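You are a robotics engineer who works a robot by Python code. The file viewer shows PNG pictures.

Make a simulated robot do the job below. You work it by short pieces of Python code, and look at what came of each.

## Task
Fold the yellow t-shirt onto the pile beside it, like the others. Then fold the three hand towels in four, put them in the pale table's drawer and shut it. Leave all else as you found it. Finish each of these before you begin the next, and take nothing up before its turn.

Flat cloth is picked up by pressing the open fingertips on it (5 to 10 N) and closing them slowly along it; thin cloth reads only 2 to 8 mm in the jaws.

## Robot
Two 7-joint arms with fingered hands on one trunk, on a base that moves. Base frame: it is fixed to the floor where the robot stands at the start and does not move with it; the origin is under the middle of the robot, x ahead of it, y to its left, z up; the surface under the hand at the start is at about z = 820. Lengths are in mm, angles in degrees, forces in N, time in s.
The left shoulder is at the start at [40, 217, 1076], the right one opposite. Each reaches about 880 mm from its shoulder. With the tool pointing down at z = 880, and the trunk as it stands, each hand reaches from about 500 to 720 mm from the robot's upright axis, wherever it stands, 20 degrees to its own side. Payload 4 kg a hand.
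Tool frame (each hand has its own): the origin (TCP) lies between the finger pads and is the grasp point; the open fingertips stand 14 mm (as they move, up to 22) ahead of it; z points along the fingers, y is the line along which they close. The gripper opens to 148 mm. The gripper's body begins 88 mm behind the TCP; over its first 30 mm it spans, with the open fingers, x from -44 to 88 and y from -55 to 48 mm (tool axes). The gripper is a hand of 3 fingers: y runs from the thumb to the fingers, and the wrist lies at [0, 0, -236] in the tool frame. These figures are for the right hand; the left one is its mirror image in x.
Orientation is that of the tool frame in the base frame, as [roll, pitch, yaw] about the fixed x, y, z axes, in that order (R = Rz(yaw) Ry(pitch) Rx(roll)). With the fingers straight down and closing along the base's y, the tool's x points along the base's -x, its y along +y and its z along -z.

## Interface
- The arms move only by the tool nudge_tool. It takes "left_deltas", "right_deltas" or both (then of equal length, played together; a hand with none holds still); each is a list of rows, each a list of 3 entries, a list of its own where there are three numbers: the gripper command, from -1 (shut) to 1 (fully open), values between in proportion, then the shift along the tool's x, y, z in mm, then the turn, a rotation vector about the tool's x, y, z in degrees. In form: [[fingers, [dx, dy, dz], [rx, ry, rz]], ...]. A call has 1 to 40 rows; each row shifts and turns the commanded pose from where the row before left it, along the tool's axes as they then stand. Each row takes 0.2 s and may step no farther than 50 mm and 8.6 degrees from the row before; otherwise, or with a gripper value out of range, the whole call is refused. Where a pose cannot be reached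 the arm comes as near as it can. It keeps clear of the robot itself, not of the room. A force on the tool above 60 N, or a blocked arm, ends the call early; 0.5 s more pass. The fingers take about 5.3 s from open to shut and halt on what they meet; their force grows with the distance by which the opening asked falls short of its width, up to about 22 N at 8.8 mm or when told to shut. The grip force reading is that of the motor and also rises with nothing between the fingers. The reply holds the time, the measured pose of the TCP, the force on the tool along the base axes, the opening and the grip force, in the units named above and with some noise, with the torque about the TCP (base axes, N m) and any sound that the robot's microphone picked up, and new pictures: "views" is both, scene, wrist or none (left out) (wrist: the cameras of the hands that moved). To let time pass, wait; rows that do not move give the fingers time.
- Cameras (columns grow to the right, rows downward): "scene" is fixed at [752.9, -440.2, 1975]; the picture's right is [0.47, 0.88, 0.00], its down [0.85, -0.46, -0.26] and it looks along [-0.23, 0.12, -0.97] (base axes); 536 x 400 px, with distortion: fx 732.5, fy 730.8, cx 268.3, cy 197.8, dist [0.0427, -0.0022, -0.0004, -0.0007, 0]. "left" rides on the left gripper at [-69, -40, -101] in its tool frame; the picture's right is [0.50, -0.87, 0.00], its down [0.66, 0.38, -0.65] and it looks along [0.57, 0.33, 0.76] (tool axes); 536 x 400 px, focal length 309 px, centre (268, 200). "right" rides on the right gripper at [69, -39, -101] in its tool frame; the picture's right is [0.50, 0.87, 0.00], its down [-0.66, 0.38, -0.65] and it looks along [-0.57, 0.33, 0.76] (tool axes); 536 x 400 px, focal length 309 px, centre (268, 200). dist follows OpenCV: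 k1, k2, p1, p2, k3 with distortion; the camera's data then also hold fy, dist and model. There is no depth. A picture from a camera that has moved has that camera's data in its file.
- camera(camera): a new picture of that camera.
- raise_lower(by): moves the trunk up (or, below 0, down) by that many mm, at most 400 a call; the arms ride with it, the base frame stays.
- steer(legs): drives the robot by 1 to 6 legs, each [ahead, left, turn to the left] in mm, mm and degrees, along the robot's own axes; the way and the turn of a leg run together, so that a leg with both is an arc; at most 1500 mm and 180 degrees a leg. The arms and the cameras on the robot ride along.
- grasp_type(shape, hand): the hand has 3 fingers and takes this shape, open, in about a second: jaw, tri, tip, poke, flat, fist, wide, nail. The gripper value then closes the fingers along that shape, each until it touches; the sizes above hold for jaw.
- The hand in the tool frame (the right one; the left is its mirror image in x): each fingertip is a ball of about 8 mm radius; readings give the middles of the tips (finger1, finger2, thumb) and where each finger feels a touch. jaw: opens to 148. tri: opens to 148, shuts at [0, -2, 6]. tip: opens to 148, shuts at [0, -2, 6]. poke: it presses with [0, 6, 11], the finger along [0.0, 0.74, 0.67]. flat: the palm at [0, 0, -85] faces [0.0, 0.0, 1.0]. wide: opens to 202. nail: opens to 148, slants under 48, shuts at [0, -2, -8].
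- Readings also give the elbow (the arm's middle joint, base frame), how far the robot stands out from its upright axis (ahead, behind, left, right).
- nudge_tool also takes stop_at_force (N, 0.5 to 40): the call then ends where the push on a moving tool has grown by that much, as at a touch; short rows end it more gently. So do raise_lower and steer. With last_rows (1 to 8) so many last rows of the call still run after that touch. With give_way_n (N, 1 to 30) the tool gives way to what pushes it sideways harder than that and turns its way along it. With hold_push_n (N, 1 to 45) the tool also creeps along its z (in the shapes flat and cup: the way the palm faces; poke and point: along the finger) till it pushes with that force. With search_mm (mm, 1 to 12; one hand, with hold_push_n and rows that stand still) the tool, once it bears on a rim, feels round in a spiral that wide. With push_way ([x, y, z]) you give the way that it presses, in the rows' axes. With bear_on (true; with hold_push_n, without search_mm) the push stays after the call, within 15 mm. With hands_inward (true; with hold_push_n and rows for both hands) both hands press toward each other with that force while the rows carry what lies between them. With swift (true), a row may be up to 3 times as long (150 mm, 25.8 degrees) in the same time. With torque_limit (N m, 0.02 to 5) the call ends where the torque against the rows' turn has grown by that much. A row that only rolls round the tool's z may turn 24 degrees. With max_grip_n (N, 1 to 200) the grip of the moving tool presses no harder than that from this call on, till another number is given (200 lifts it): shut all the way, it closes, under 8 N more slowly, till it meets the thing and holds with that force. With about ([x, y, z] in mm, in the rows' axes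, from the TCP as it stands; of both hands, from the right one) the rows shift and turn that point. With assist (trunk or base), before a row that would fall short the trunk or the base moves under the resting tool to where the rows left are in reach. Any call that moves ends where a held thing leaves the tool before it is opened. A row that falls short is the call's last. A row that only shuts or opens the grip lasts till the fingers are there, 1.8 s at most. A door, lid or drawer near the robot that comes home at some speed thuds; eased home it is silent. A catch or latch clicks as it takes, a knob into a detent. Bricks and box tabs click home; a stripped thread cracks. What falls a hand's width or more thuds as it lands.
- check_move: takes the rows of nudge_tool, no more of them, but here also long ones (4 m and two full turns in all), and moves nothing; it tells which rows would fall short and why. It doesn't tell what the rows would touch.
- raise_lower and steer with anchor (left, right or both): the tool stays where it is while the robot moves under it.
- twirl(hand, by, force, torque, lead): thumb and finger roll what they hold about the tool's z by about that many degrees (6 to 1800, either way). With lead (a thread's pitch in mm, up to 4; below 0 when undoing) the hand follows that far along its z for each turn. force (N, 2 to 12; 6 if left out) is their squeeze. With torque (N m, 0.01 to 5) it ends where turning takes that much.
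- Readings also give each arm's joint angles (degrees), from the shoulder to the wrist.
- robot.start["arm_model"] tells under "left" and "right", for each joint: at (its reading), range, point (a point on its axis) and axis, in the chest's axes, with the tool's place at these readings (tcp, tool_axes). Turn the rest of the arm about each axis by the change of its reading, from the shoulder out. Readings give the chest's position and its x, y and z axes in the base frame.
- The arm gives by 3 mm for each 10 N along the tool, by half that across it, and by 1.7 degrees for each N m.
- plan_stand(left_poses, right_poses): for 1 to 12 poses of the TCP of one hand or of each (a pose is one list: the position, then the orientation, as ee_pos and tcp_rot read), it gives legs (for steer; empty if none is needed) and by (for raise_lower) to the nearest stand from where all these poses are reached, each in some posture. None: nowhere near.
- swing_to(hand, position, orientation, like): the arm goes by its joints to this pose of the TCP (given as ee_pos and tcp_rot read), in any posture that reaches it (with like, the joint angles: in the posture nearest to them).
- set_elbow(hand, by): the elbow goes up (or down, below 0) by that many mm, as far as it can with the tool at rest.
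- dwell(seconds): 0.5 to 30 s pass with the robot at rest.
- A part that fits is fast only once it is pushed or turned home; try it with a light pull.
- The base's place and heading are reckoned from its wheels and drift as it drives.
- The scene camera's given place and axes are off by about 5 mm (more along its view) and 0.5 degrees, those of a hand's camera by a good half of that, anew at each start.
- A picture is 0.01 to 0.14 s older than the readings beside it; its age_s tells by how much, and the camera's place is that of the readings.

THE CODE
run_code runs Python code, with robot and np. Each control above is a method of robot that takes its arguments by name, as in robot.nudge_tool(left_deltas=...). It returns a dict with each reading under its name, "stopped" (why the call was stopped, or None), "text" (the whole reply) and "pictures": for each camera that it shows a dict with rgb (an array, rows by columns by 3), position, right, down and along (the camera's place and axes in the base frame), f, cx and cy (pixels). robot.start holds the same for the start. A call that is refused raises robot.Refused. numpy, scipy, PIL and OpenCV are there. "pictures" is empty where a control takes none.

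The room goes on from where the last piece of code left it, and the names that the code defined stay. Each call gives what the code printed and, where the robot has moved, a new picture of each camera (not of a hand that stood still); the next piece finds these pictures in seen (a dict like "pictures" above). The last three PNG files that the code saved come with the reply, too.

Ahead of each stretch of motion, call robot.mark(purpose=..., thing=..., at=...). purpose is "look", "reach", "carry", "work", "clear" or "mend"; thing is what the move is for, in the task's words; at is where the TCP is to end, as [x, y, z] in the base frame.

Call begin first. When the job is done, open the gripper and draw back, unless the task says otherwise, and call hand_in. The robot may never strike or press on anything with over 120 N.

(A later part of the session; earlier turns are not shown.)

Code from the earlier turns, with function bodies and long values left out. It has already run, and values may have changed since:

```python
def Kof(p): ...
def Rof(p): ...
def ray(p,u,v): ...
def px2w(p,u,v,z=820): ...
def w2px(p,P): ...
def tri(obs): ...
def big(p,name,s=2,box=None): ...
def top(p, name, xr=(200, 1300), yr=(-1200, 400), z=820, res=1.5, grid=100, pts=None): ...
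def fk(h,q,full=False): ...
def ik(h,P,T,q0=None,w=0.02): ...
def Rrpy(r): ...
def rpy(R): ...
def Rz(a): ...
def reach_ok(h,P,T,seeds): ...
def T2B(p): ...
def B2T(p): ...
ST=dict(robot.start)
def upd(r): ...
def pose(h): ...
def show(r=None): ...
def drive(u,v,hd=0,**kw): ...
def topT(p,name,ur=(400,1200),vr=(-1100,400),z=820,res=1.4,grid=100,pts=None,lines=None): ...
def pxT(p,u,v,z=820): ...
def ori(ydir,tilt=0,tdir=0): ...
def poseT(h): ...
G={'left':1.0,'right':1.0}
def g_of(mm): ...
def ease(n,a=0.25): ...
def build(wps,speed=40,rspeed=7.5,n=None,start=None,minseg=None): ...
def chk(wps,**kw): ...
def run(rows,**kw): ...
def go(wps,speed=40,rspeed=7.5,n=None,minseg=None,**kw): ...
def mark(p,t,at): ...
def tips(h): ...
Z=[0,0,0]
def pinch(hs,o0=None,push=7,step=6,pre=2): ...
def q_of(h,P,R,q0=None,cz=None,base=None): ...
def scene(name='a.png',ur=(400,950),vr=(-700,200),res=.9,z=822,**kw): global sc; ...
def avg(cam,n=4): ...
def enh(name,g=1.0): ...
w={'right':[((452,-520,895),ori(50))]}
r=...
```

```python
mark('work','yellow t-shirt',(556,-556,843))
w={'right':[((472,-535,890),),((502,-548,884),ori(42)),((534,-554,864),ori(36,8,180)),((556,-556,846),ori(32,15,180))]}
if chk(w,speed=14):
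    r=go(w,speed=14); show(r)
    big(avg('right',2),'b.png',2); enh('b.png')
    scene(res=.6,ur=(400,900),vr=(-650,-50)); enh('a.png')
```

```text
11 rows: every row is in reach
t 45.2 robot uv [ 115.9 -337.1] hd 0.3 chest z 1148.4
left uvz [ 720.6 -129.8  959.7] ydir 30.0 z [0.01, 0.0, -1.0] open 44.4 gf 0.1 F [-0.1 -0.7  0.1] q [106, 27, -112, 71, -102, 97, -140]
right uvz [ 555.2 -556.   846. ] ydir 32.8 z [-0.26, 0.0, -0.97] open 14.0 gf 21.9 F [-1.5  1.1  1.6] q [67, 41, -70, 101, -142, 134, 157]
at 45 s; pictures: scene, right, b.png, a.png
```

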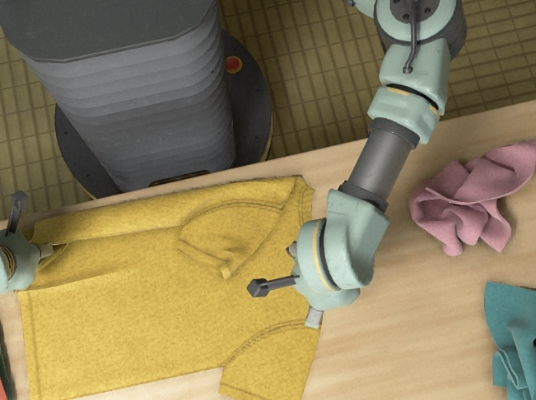

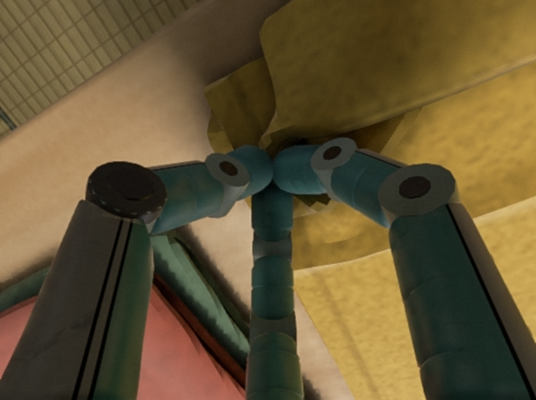

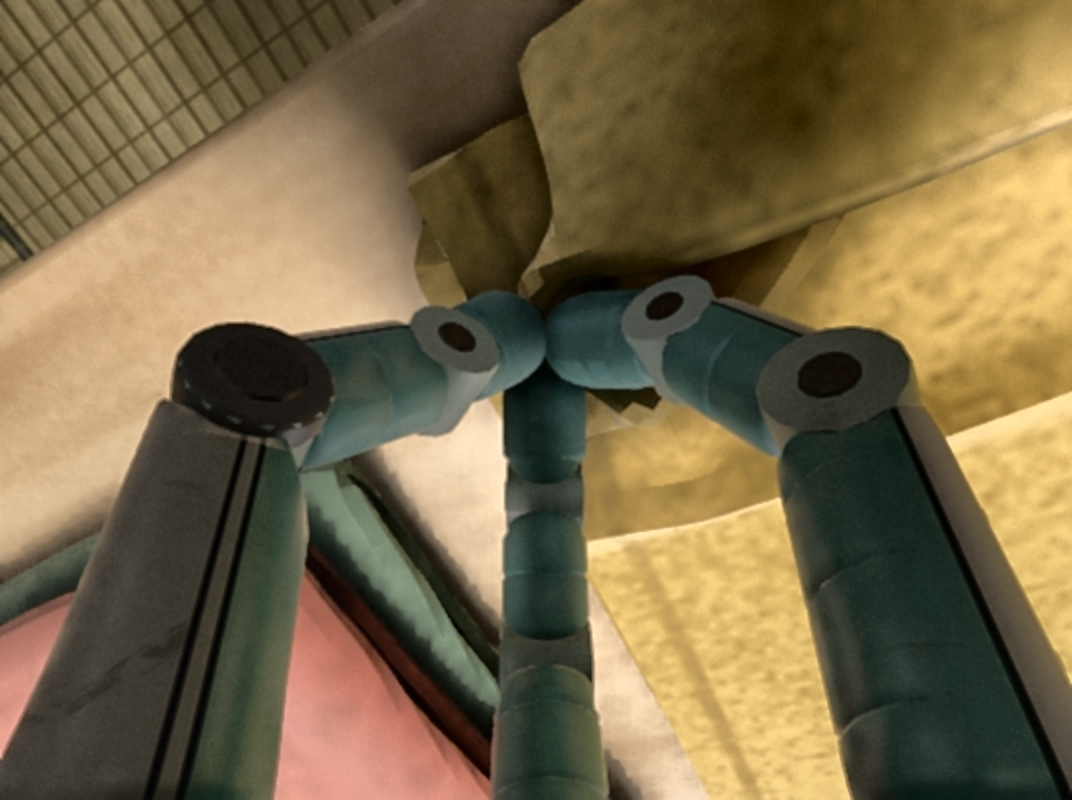

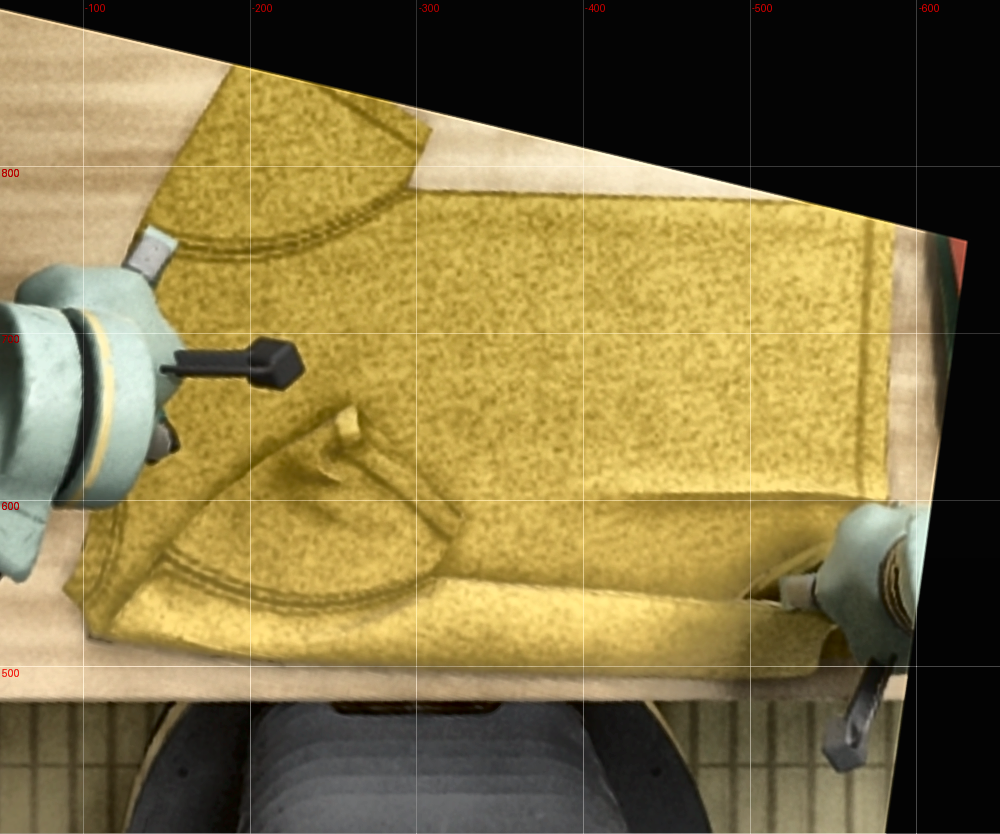

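```python
w={'right':[((578,-560,848),ori(30,20,180))]}
if chk(w,speed=10):
    r=go(w,speed=10); show(r)
    big(avg('right',2),'b.png',2); enh('b.png')
    scene(res=.6,ur=(400,900),vr=(-650,-50)); enh('a.png')
```

```text
3 rows: every row is in reach
t 46.5 robot uv [ 115.9 -337.1] hd 0.3 chest z 1148.4
left uvz [ 720.4 -129.8  959.8] ydir 30.0 z [0.01, 0.0, -1.0] open 44.4 gf 0.2 F [ 0.2 -0.6 -0.1] q [106, 27, -112, 71, -102, 97, -140]
right uvz [ 578.4 -559.6  848.1] ydir 31.7 z [-0.34, -0.0, -0.94] open 13.8 gf 22.4 F [-1.9  0.1  1.7] q [71, 38, -74, 90, -141, 136, 151]
at 47 s; pictures: scene, right, b.png, a.png
```

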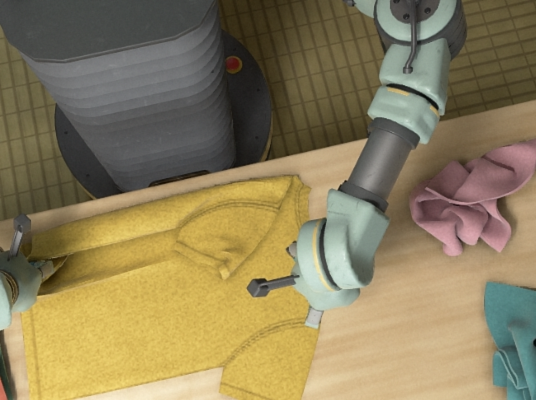

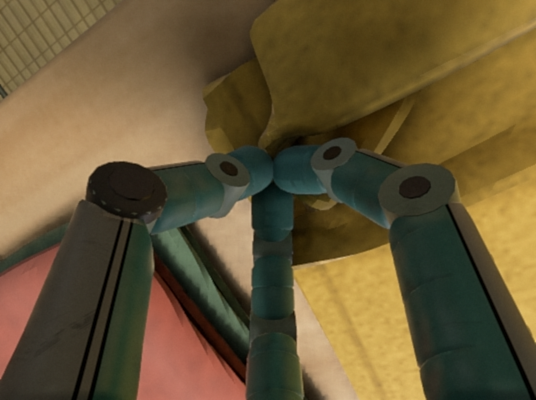

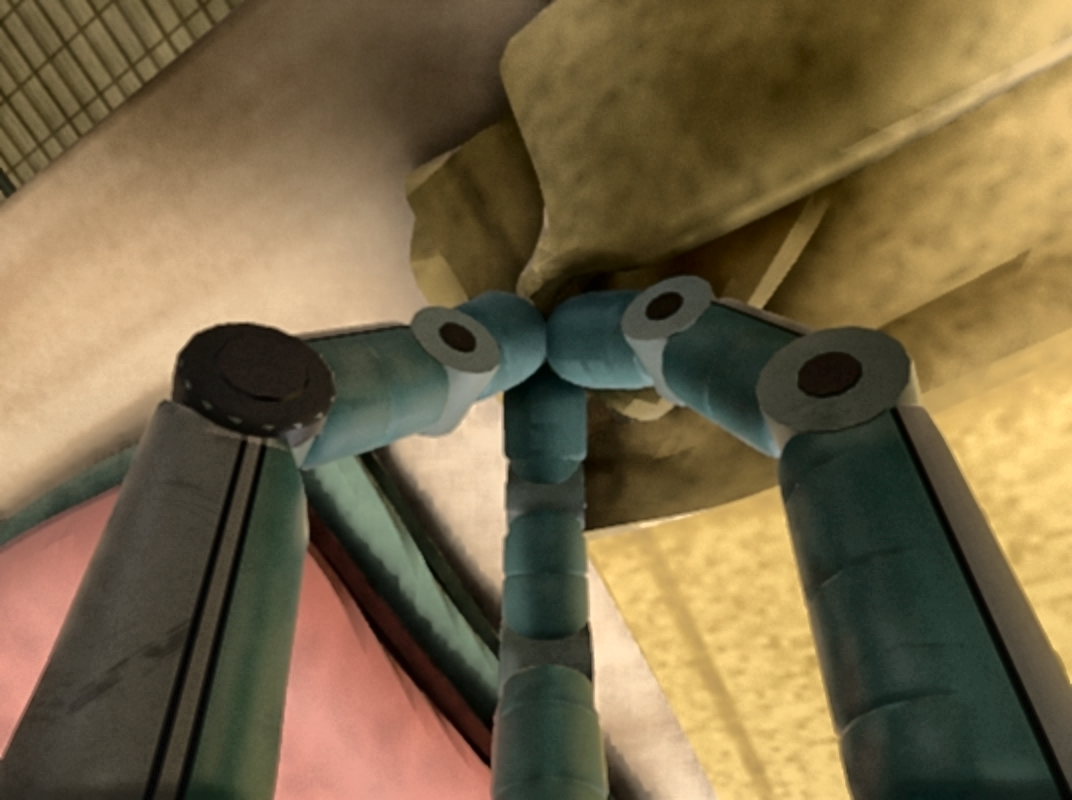

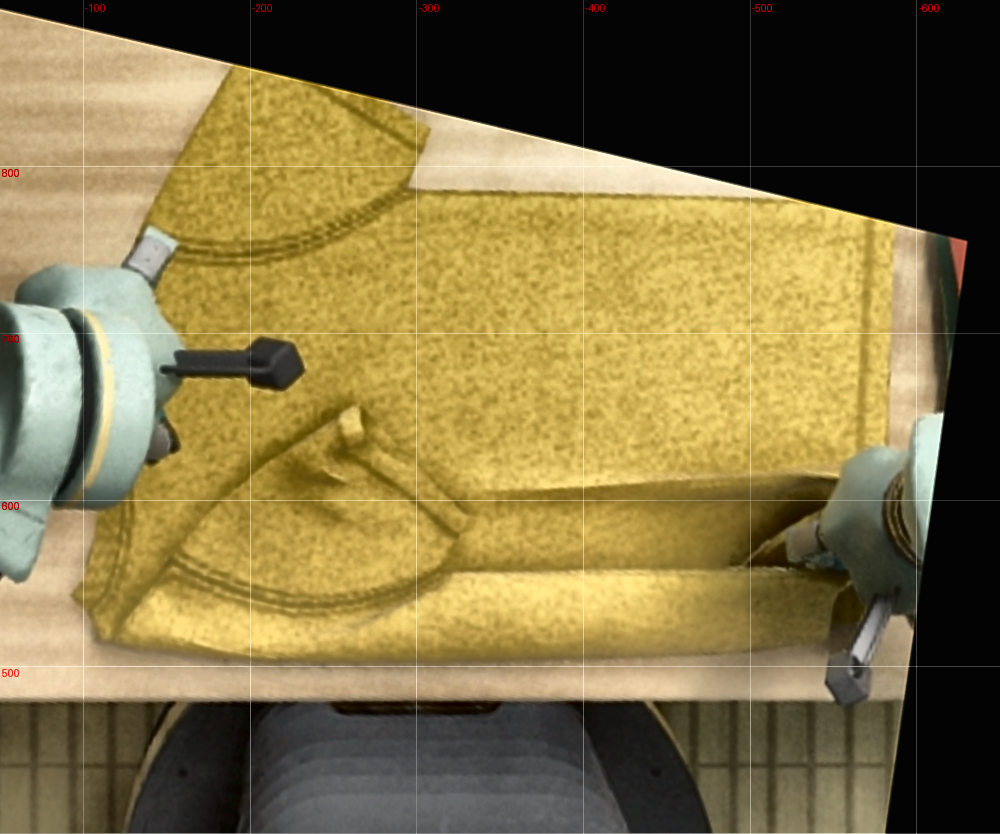

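```python
def slide(h,d,n,g=None,push=3,pre=3,**kw):
    P,R=poseT(h); g=G[h] if g is None else g
    dd=(R.T@np.array([d[0],d[1],0.])/n).tolist()
    return run({h:[[G[h],Z,Z]]*pre+[[g,dd,Z]]*n},hold_push_n=push,**kw)
mark('work','yellow t-shirt',(548,-558,838))
r=go({'right':[((574,-559,841),ori(32))]},speed=8); show(r)
r=slide('right',(-27,1),5,push=3); show(r)
scene(res=.6,ur=(400,900),vr=(-650,-50)); enh('a.png')
```

```text
t 47.9 robot uv [ 115.9 -337.1] hd 0.3 chest z 1148.5
left uvz [ 720.6 -129.9  959.7] ydir 30.0 z [0.01, 0.0, -1.0] open 44.4 gf 0.1 F [ 0.3 -0.4  0.4] q [106, 27, -112, 71, -102, 97, -140]
right uvz [ 574.2 -559.4  841.1] ydir 31.8 z [-0.0, -0.0, -1.0] open 13.8 gf 22.2 F [-0.8  0.1  1. ] q [64, 44, -66, 111, -151, 126, 165]
t 50.1 robot uv [ 115.9 -337.1] hd 0.3 chest z 1148.5
left uvz [ 720.5 -129.9  959.8] ydir 30.0 z [0.01, 0.0, -1.0] open 44.4 gf 0.0 F [ 0.4 -0.3  0. ] q [106, 27, -112, 71, -102, 97, -140]
right uvz [ 547.  -559.   838.4] ydir 31.8 z [-0.0, -0.0, -1.0] open 13.8 gf 22.2 F [ 0.6 -0.4  1.2] q [62, 46, -65, 117, -151, 127, 169]
at 50 s; pictures: scene, right, a.png
```

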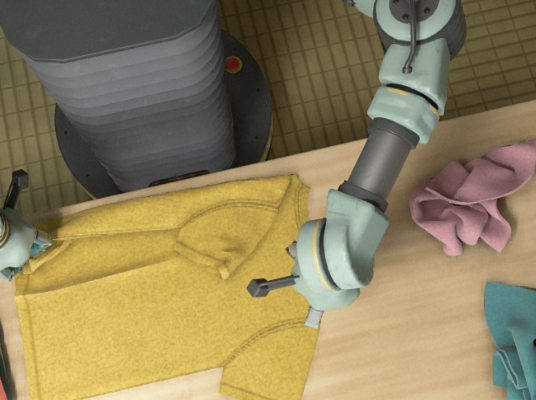

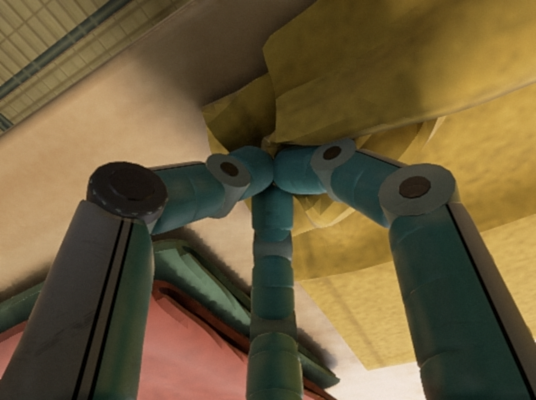

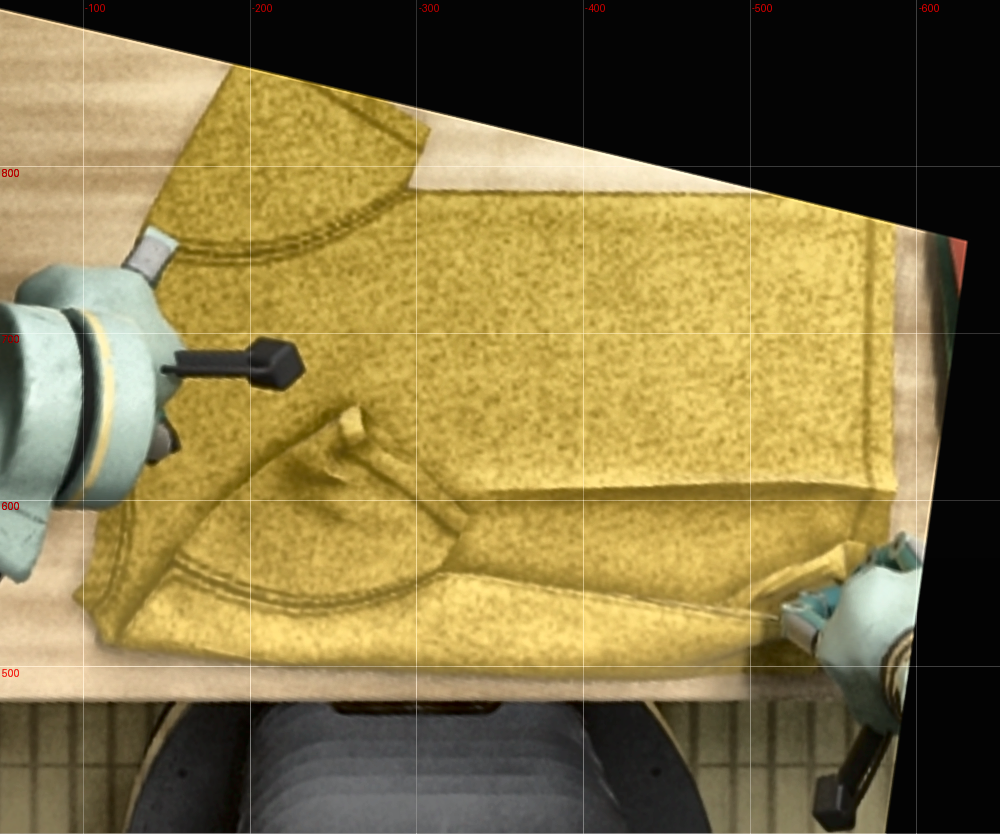

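```python
mark('clear','yellow t-shirt',(600,-590,950))
w={'right':[((548,-559,843),None,g_of(36)),((550,-560,880),),((600,-590,950),ori(70),g_of(44))]}
if chk(w,speed=30,minseg=[4,1,1]):
    r=go(w,speed=30,minseg=[4,1,1]); show(r)
    pr=avg('right'); big(pr,'b.png',4,(256,0,536,180)); enh('b.png')
    ps=avg('scene'); topT(ps,'a.png',ur=(450,800),vr=(-620,-200),res=.4,z=824,grid=50); enh('a.png')
```

```text
13 rows: every row is in reach
t 54.8 robot uv [ 115.9 -337.1] hd 0.3 chest z 1148.5
left uvz [ 720.5 -130.   959.9] ydir 30.0 z [0.01, 0.0, -1.0] open 44.4 gf 0.2 F [ 0.3 -0.3  0. ] q [106, 27, -112, 71, -102, 97, -140]
right uvz [ 600.4 -589.7  949.6] ydir 70.3 z [0.0, 0.0, -1.0] open 43.9 gf 0.1 F [-1.3 -0.   0.3] q [84, 48, -73, 106, -137, 128, 121]
at 55 s; pictures: scene, right, b.png, a.png
```

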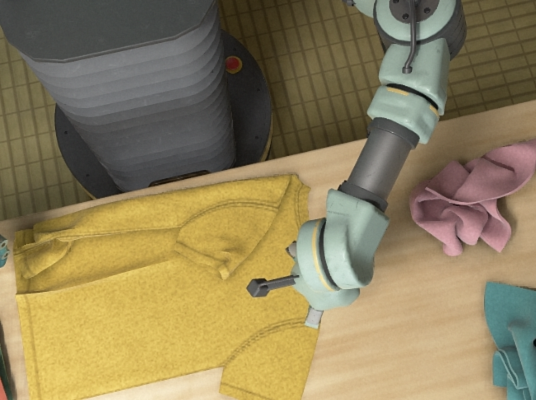

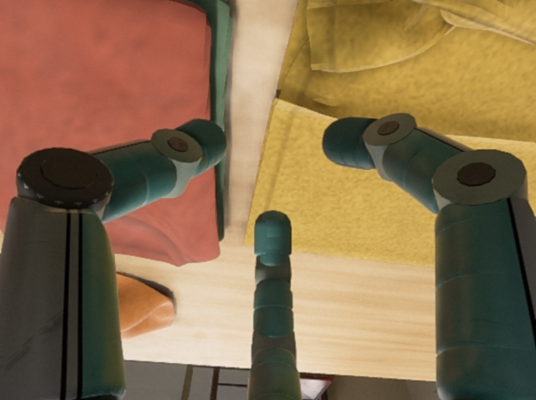

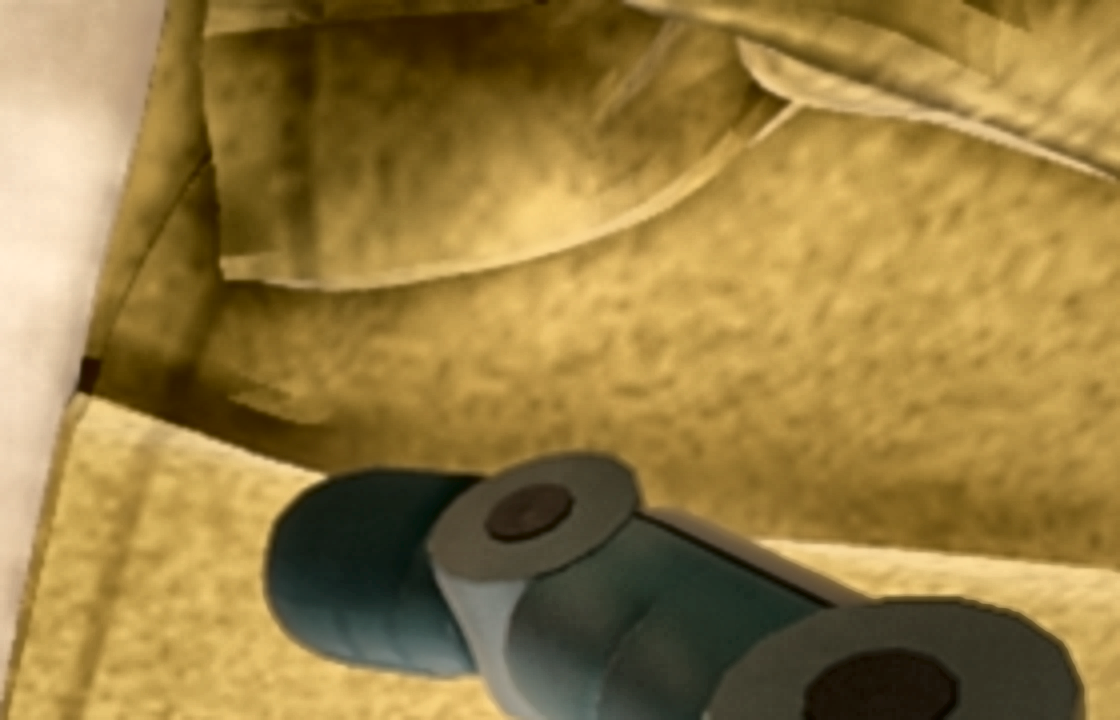

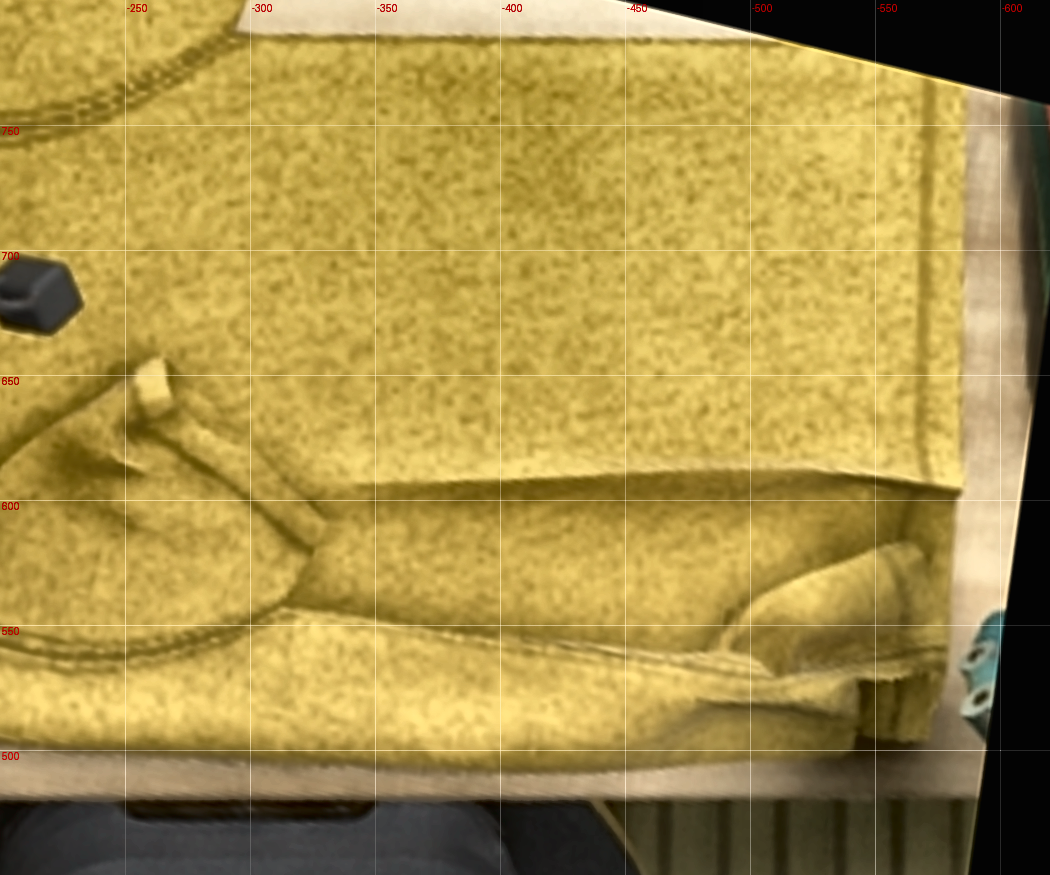

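```python
def sT(p,u,v,z):  # pixel of a table-frame point
    return w2px(p,T2B([u,v,z]))[0]
def triT(*obs):
    X,e=tri(obs); return B2T(X),np.round(np.abs(e).max(),1)
for n,(a,b),(u,v) in [('ridge end',(80,395),(603,-585)),('dome tip',(222,275),(577,-568)),('kink',(745,42),(531,-508)),('corner',(203,30),(540,-577)),('dome/edge',(800,103),(540,-488))]:
    print(n,triT((pr,256+a/4,b/4),(ps,*sT(ps,u-2,v-2,824))))
print('far hem',pxT(pr,246,243,822))
pl=avg('left'); topT(pl,'a.png',ur=(450,1050),vr=(-350,350),res=.8,z=822)
```

```text
ridge end (array([ 605.8, -582.6,  842.8]), np.float64(2.1))
dome tip (array([ 581. , -564.7,  845.9]), np.float64(1.9))
kink (array([ 536.8, -503.4,  851.8]), np.float64(0.3))
corner (array([ 546.8, -574.9,  846.6]), np.float64(5.8))
dome/edge (array([ 543.2, -486.1,  842.3]), np.float64(0.5))
far hem [ 783.6 -582.4  822. ]
at 55 s; pictures: a.png
```

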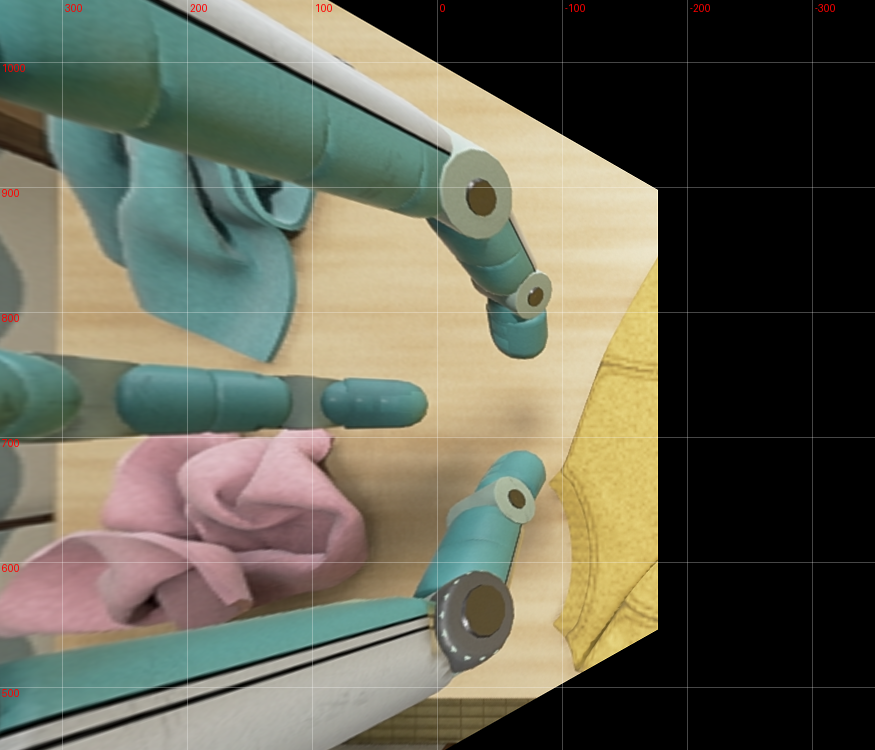

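```python
for b in [(195,-420,0)]:
    print(q_of('left',(848,-258,836),ori(87),base=b), q_of('right',(779,-548,836),ori(120),base=b))
    print(q_of('left',(572,-258,850),ori(87,25,0),base=b), q_of('right',(631,-548,850),ori(120,25,0),base=b))
mark('reach','yellow t-shirt',(800,-213,960))
r=drive(193,-420); show(r)
scene(res=.6,ur=(400,900),vr=(-650,-50))
```

```text
(array([  88.3,   12.7, -107.8,   43.7, -105. ,   91.4,  -90.4]), np.float64(0.00045659106686727594), np.float64(0.0), array([ 597.6, -148.7, 1130. ])) (array([  79. ,   22. ,  -85. ,   72.7, -133.5,  106.5,   76.7]), np.float64(0.0026795258171394784), np.float64(0.0), array([ 579.6, -743.2, 1087.3]))
(array([  90.1,   37.7, -113.3,  142. , -162. ,  101.1,  -13.7]), np.float64(15.241225834953916), np.float64(1.7364234951035566), array([ 541.2,    0.7, 1138.4])) (array([  84.2,   35.5, -103. ,  133.3, -162. ,  104.1,  129.5]), np.float64(0.002588488178544141), np.float64(0.0008805904330822545), array([ 547.5, -822.6, 1112.9]))
t 56.9 robot uv [ 191. -415.] hd 0.0 chest z 1148.5
left uvz [ 797.5 -214.9  960.4] ydir 29.6 z [0.01, 0.0, -1.0] open 44.4 gf 0.0 F [-0.2 -0.5 -0.3] q [106, 27, -112, 71, -102, 97, -140]
right uvz [ 673.8 -674.5  950.1] ydir 69.8 z [0.0, 0.0, -1.0] open 43.9 gf 0.0 F [-0.3 -0.3  0.6] q [84, 48, -73, 106, -137, 128, 121]
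at 57 s; pictures: scene, right, left, a.png
```

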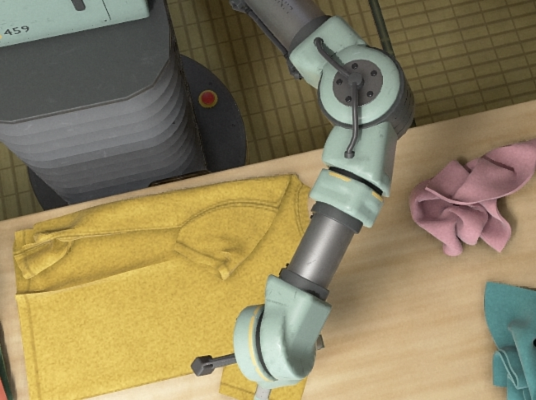

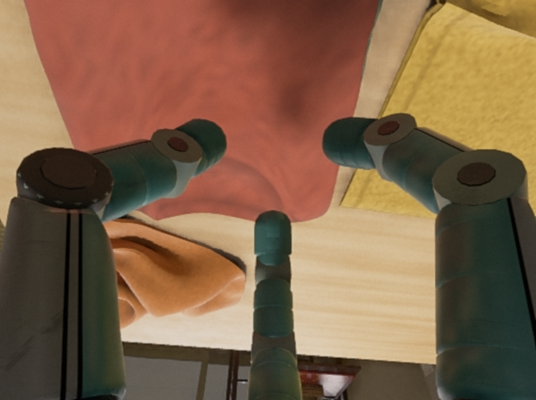

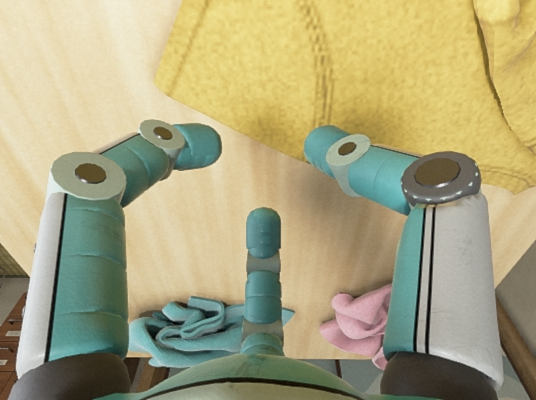

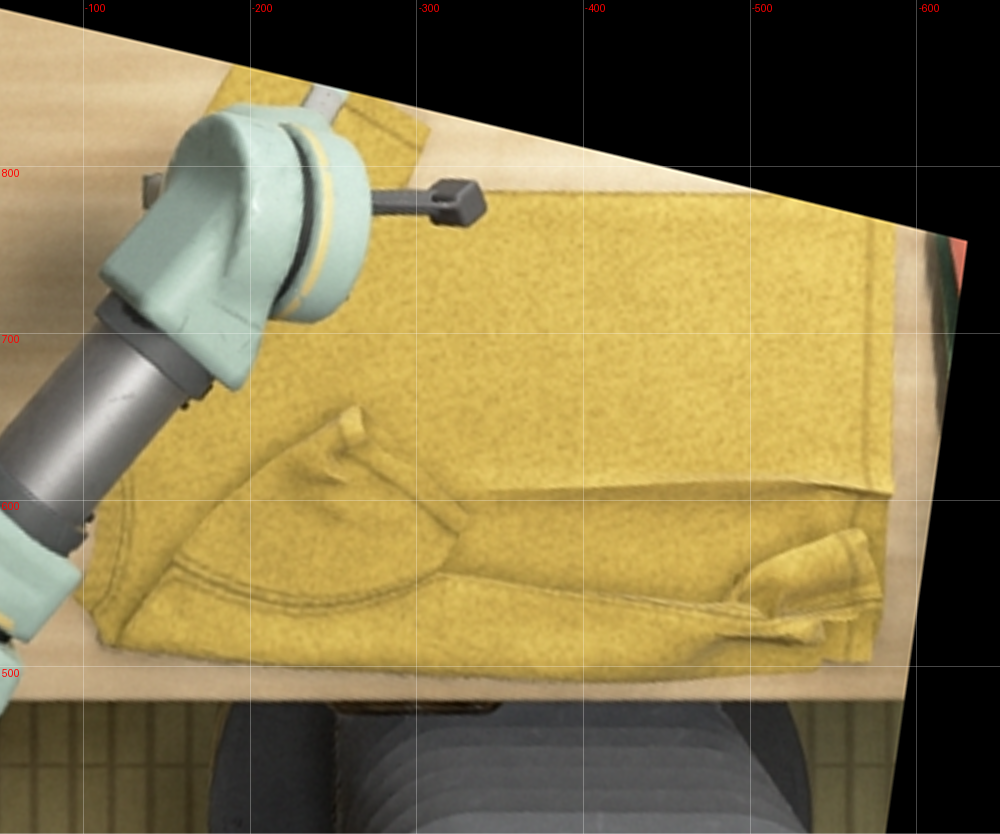

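```python
pl=avg('left',2); pr=avg('right',2)
print('cuff top',pxT(pl,156,87,822),'cuff mid',pxT(pl,182,0,822),'far hem',pxT(pr,339,205,822))
topT(pl,'a.png',ur=(600,950),vr=(-350,0),res=.5,z=822,grid=50)
w={'left':[((848,-255,880),ori(87)),((848,-255,836),),((790,-250,925),),((705,-247,955),),((620,-244,920),ori(87,8,0)),((574,-243,852),ori(87,15,0))],
   'right':[((779,-555,880),ori(120)),((779,-555,836),),((750,-553,880),),((705,-552,898),),((660,-551,882),ori(120,10,0)),((632,-550,855),ori(120,20,0))]}
chk(w,speed=45)
```

```text
cuff top [ 886.6 -203.6  822. ] cuff mid [ 855.2 -261.1  822. ] far hem [ 785.8 -584.   822. ]
24 rows: every row is in reach
at 57 s; pictures: scene, a.png
```

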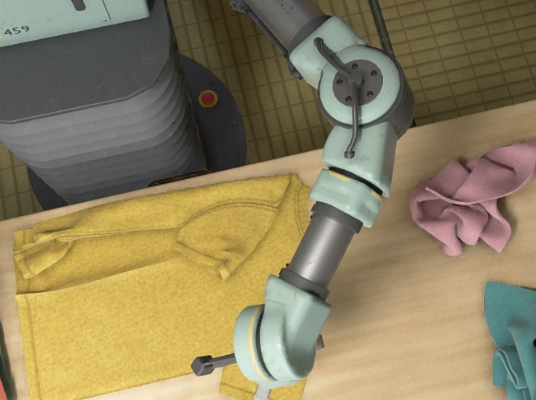

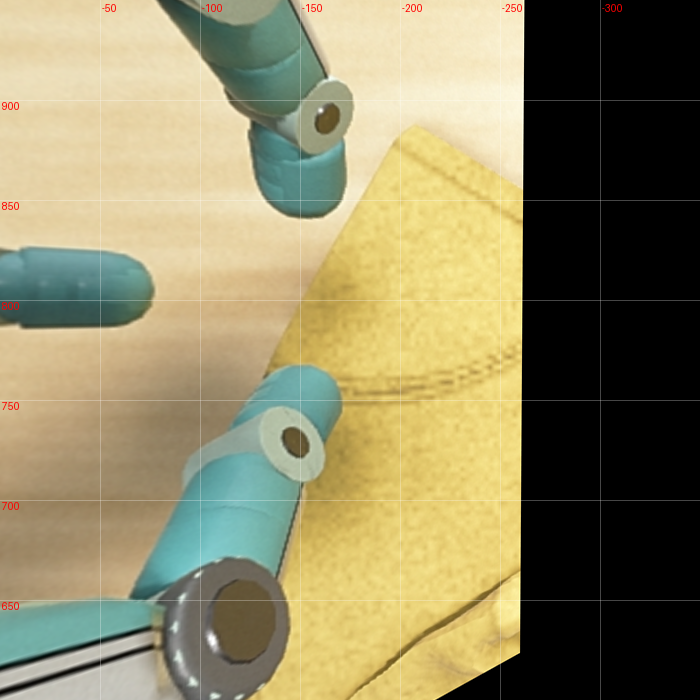

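```python
mark('reach','yellow t-shirt',(857,-248,838))
w={'left':[((857,-248,885),ori(91),g_of(32)),((857,-248,841),)],
   'right':[((782,-560,890),ori(120),g_of(32)),((782,-560,841),)]}
if chk(w,speed=28):
    r=go(w,speed=28); show(r)
```

```text
12 rows: every row is in reach
t 60.5 robot uv [ 191. -415.] hd 0.0 chest z 1148.5
left uvz [ 857.2 -248.8  840.4] ydir 90.9 z [-0.0, -0.0, -1.0] open 32.7 gf 0.0 F [0.3 0.1 0.2] q [90, 12, -110, 41, -102, 92, -89]
right uvz [ 782.2 -560.   840.5] ydir 119.9 z [0.0, 0.0, -1.0] open 31.5 gf 0.0 F [0.1 1.2 0.4] q [80, 24, -84, 74, -134, 107, 75]
at 61 s; pictures: scene, right, left
```

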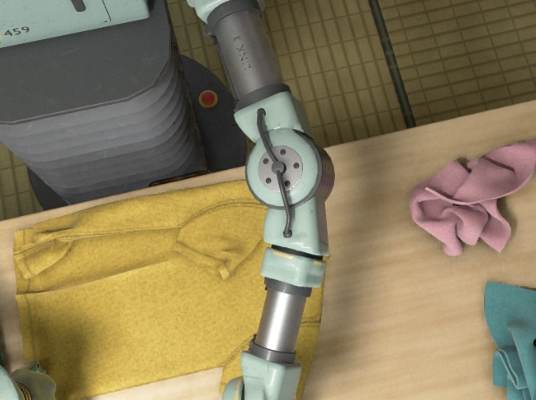

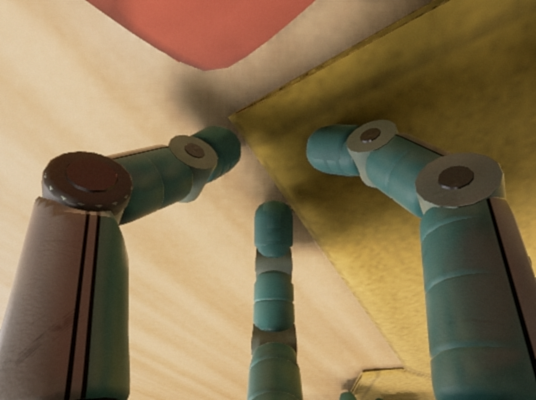

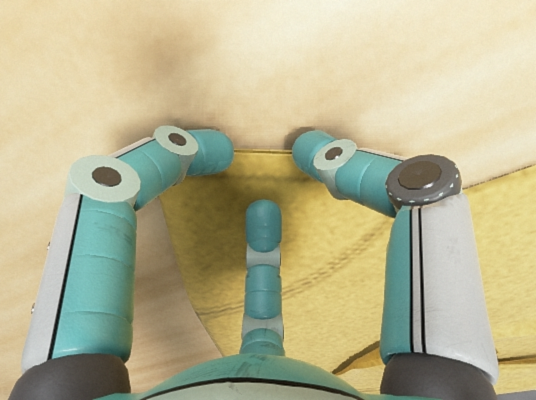

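```python
mark('work','yellow t-shirt',(857,-248,833))
r=pinch(['left','right'],push=6,pre=6); show(r)
big(avg('right',2),'a.png',3,(100,20,440,300)); big(avg('left',2),'b.png',3,(100,20,440,300))
```

```text
t 64.5 robot uv [ 190.9 -415.1] hd 0.0 chest z 1148.5
left uvz [ 857.1 -248.8  831.8] ydir 90.9 z [-0.0, -0.0, -1.0] open 15.6 gf 22.1 F [-0.8 -0.1  6.2] q [88, 12, -109, 39, -102, 91, -90]
right uvz [ 782.5 -560.1  831.7] ydir 119.9 z [0.0, 0.0, -1.0] open 15.0 gf 22.0 F [-1.1 -0.2  5.5] q [79, 23, -84, 73, -134, 106, 75]
at 65 s; pictures: scene, right, left, a.png, b.png
```

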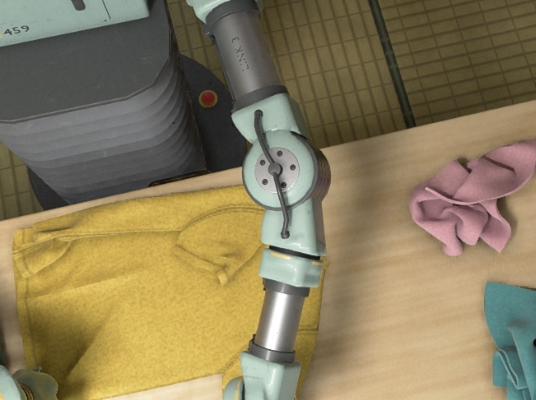

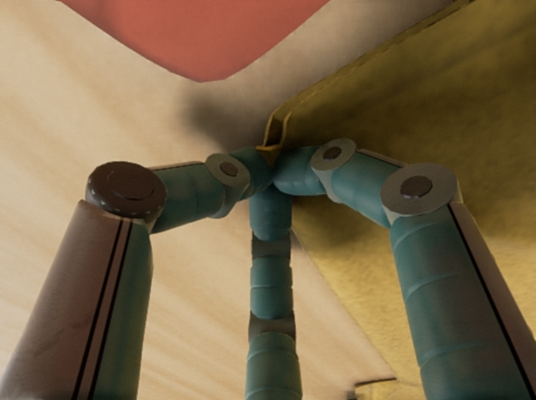

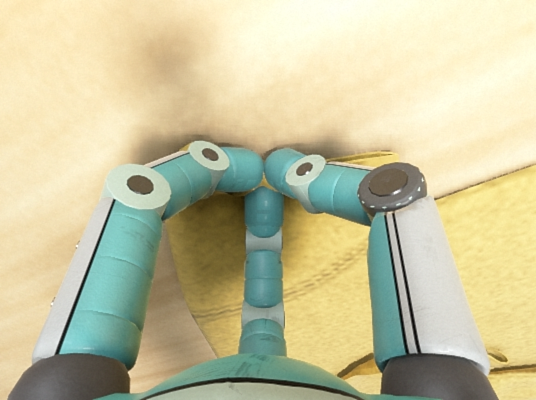

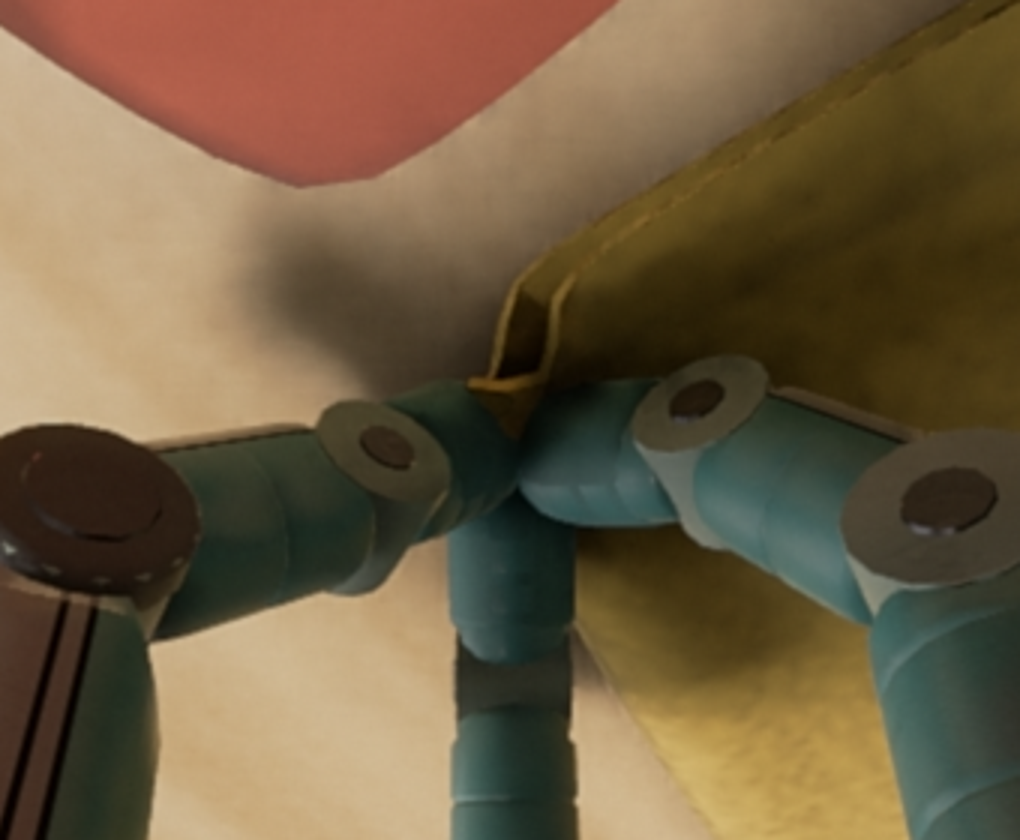

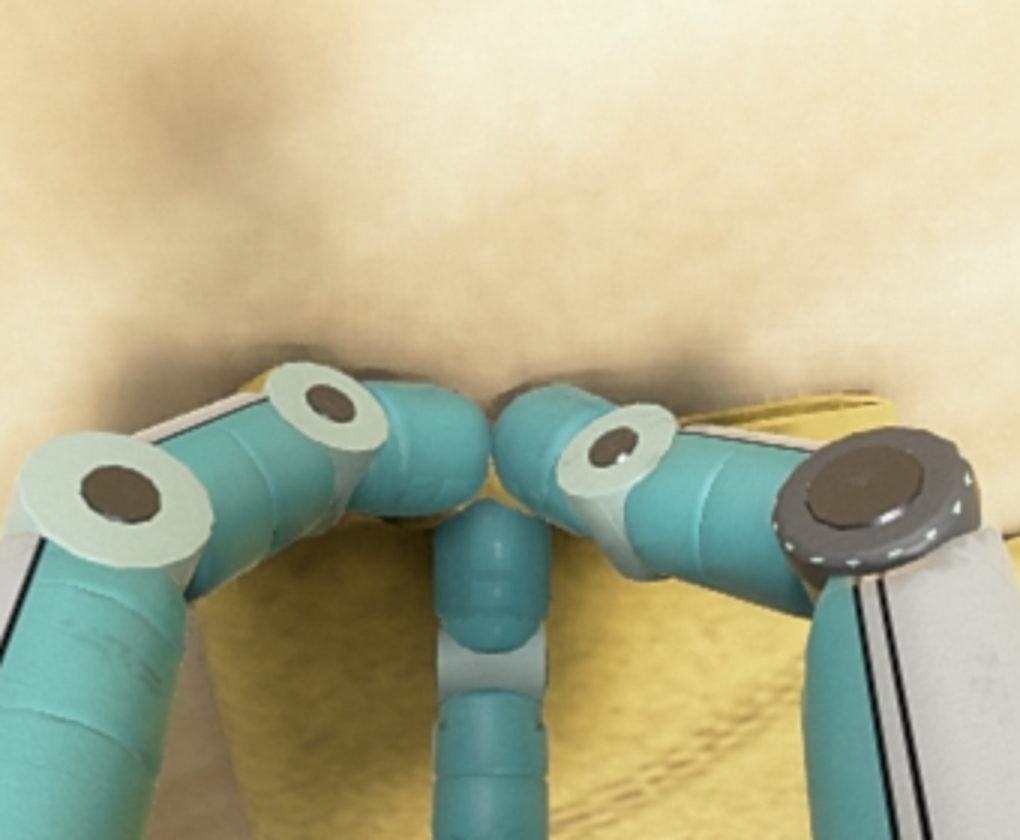

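```python
mark('work','yellow t-shirt',(574,-243,852))
w={'left':[((853,-248,855),),((812,-247,915),ori(100))],
   'right':[((780,-560,848),),((760,-558,878),)]}
if chk(w,speed=18):
    r=go(w,speed=18); show(r); scene(res=.6,ur=(400,900),vr=(-650,-50))
```

```text
7 rows: every row is in reach
t 67.0 robot uv [ 191. -415.] hd 0.0 chest z 1148.4
left uvz [ 811.4 -246.8  911.1] ydir 99.9 z [0.0, 0.0, -1.0] open 14.7 gf 21.6 F [-0.5  0.2 -0.2] q [99, 22, -109, 66, -105, 95, -67]
right uvz [ 759.8 -558.1  875.7] ydir 119.9 z [0.0, 0.0, -1.0] open 14.7 gf 22.1 F [0.5 0.2 0.2] q [83, 26, -84, 82, -133, 111, 79]
at 67 s; pictures: scene, right, left, a.png
```

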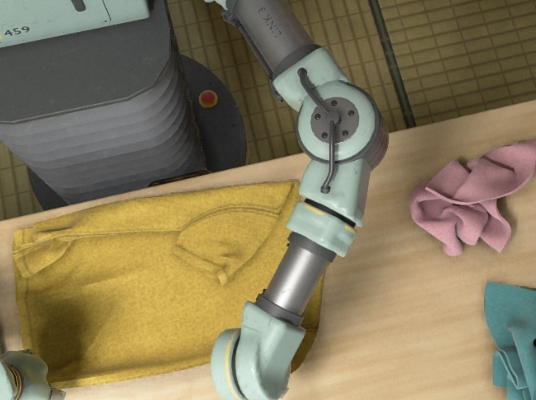

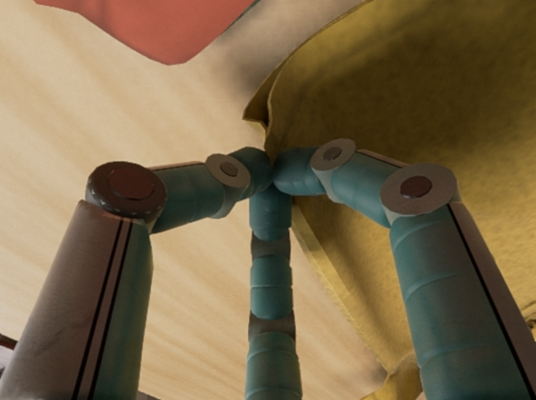

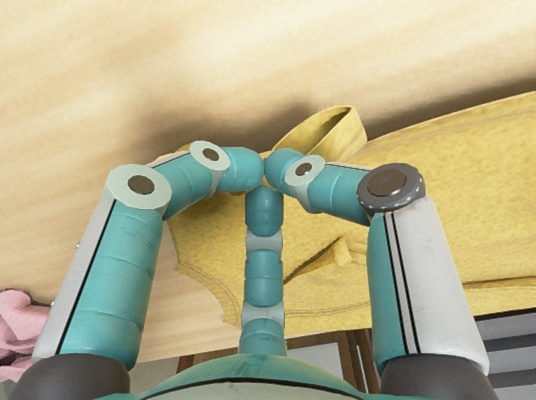

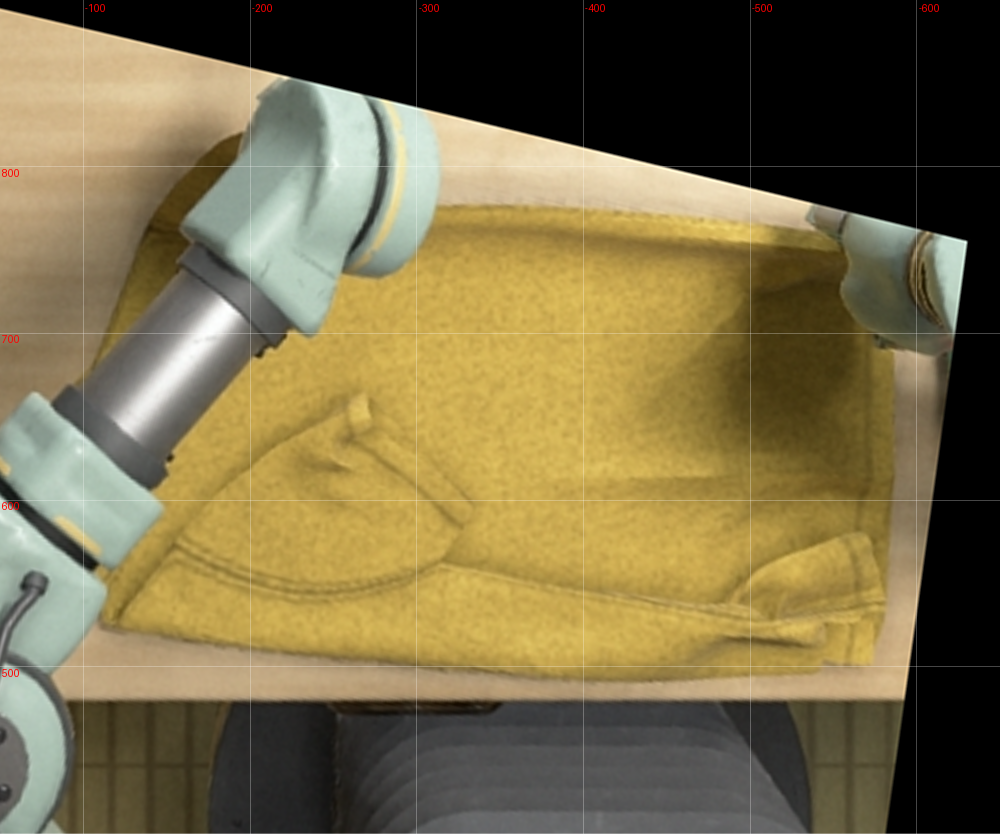

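```python
w={'left':[((765,-246,948),ori(110)),((712,-245,958),ori(120)),((630,-243,925),ori(138,8,0)),((578,-242,860),ori(149,14,0))],
   'right':[((734,-557,895),),((703,-556,900),),((657,-555,886),ori(120,10,0)),((624,-555,853),ori(120,20,0))]}
if chk(w,speed=18):
    r=go(w,speed=18); show(r); scene(res=.6,ur=(400,900),vr=(-650,-50))
```

```text
19 rows: every row is in reach
t 71.3 robot uv [ 191. -415.] hd 0.0 chest z 1147.9
left uvz [ 578.1 -242.8  860.6] ydir 148.2 z [0.24, -0.0, -0.97] open 14.5 gf 22.0 F [-0.5 -0.3 -0.3] q [92, 43, -107, 139, -144, 96, 39]
right uvz [ 623.8 -555.1  853.6] ydir 118.4 z [0.34, 0.0, -0.94] open 14.0 gf 22.2 F [ 0.7 -0.3 -0.5] q [78, 38, -92, 132, -159, 111, 118]
at 72 s; pictures: scene, right, left, a.png
```

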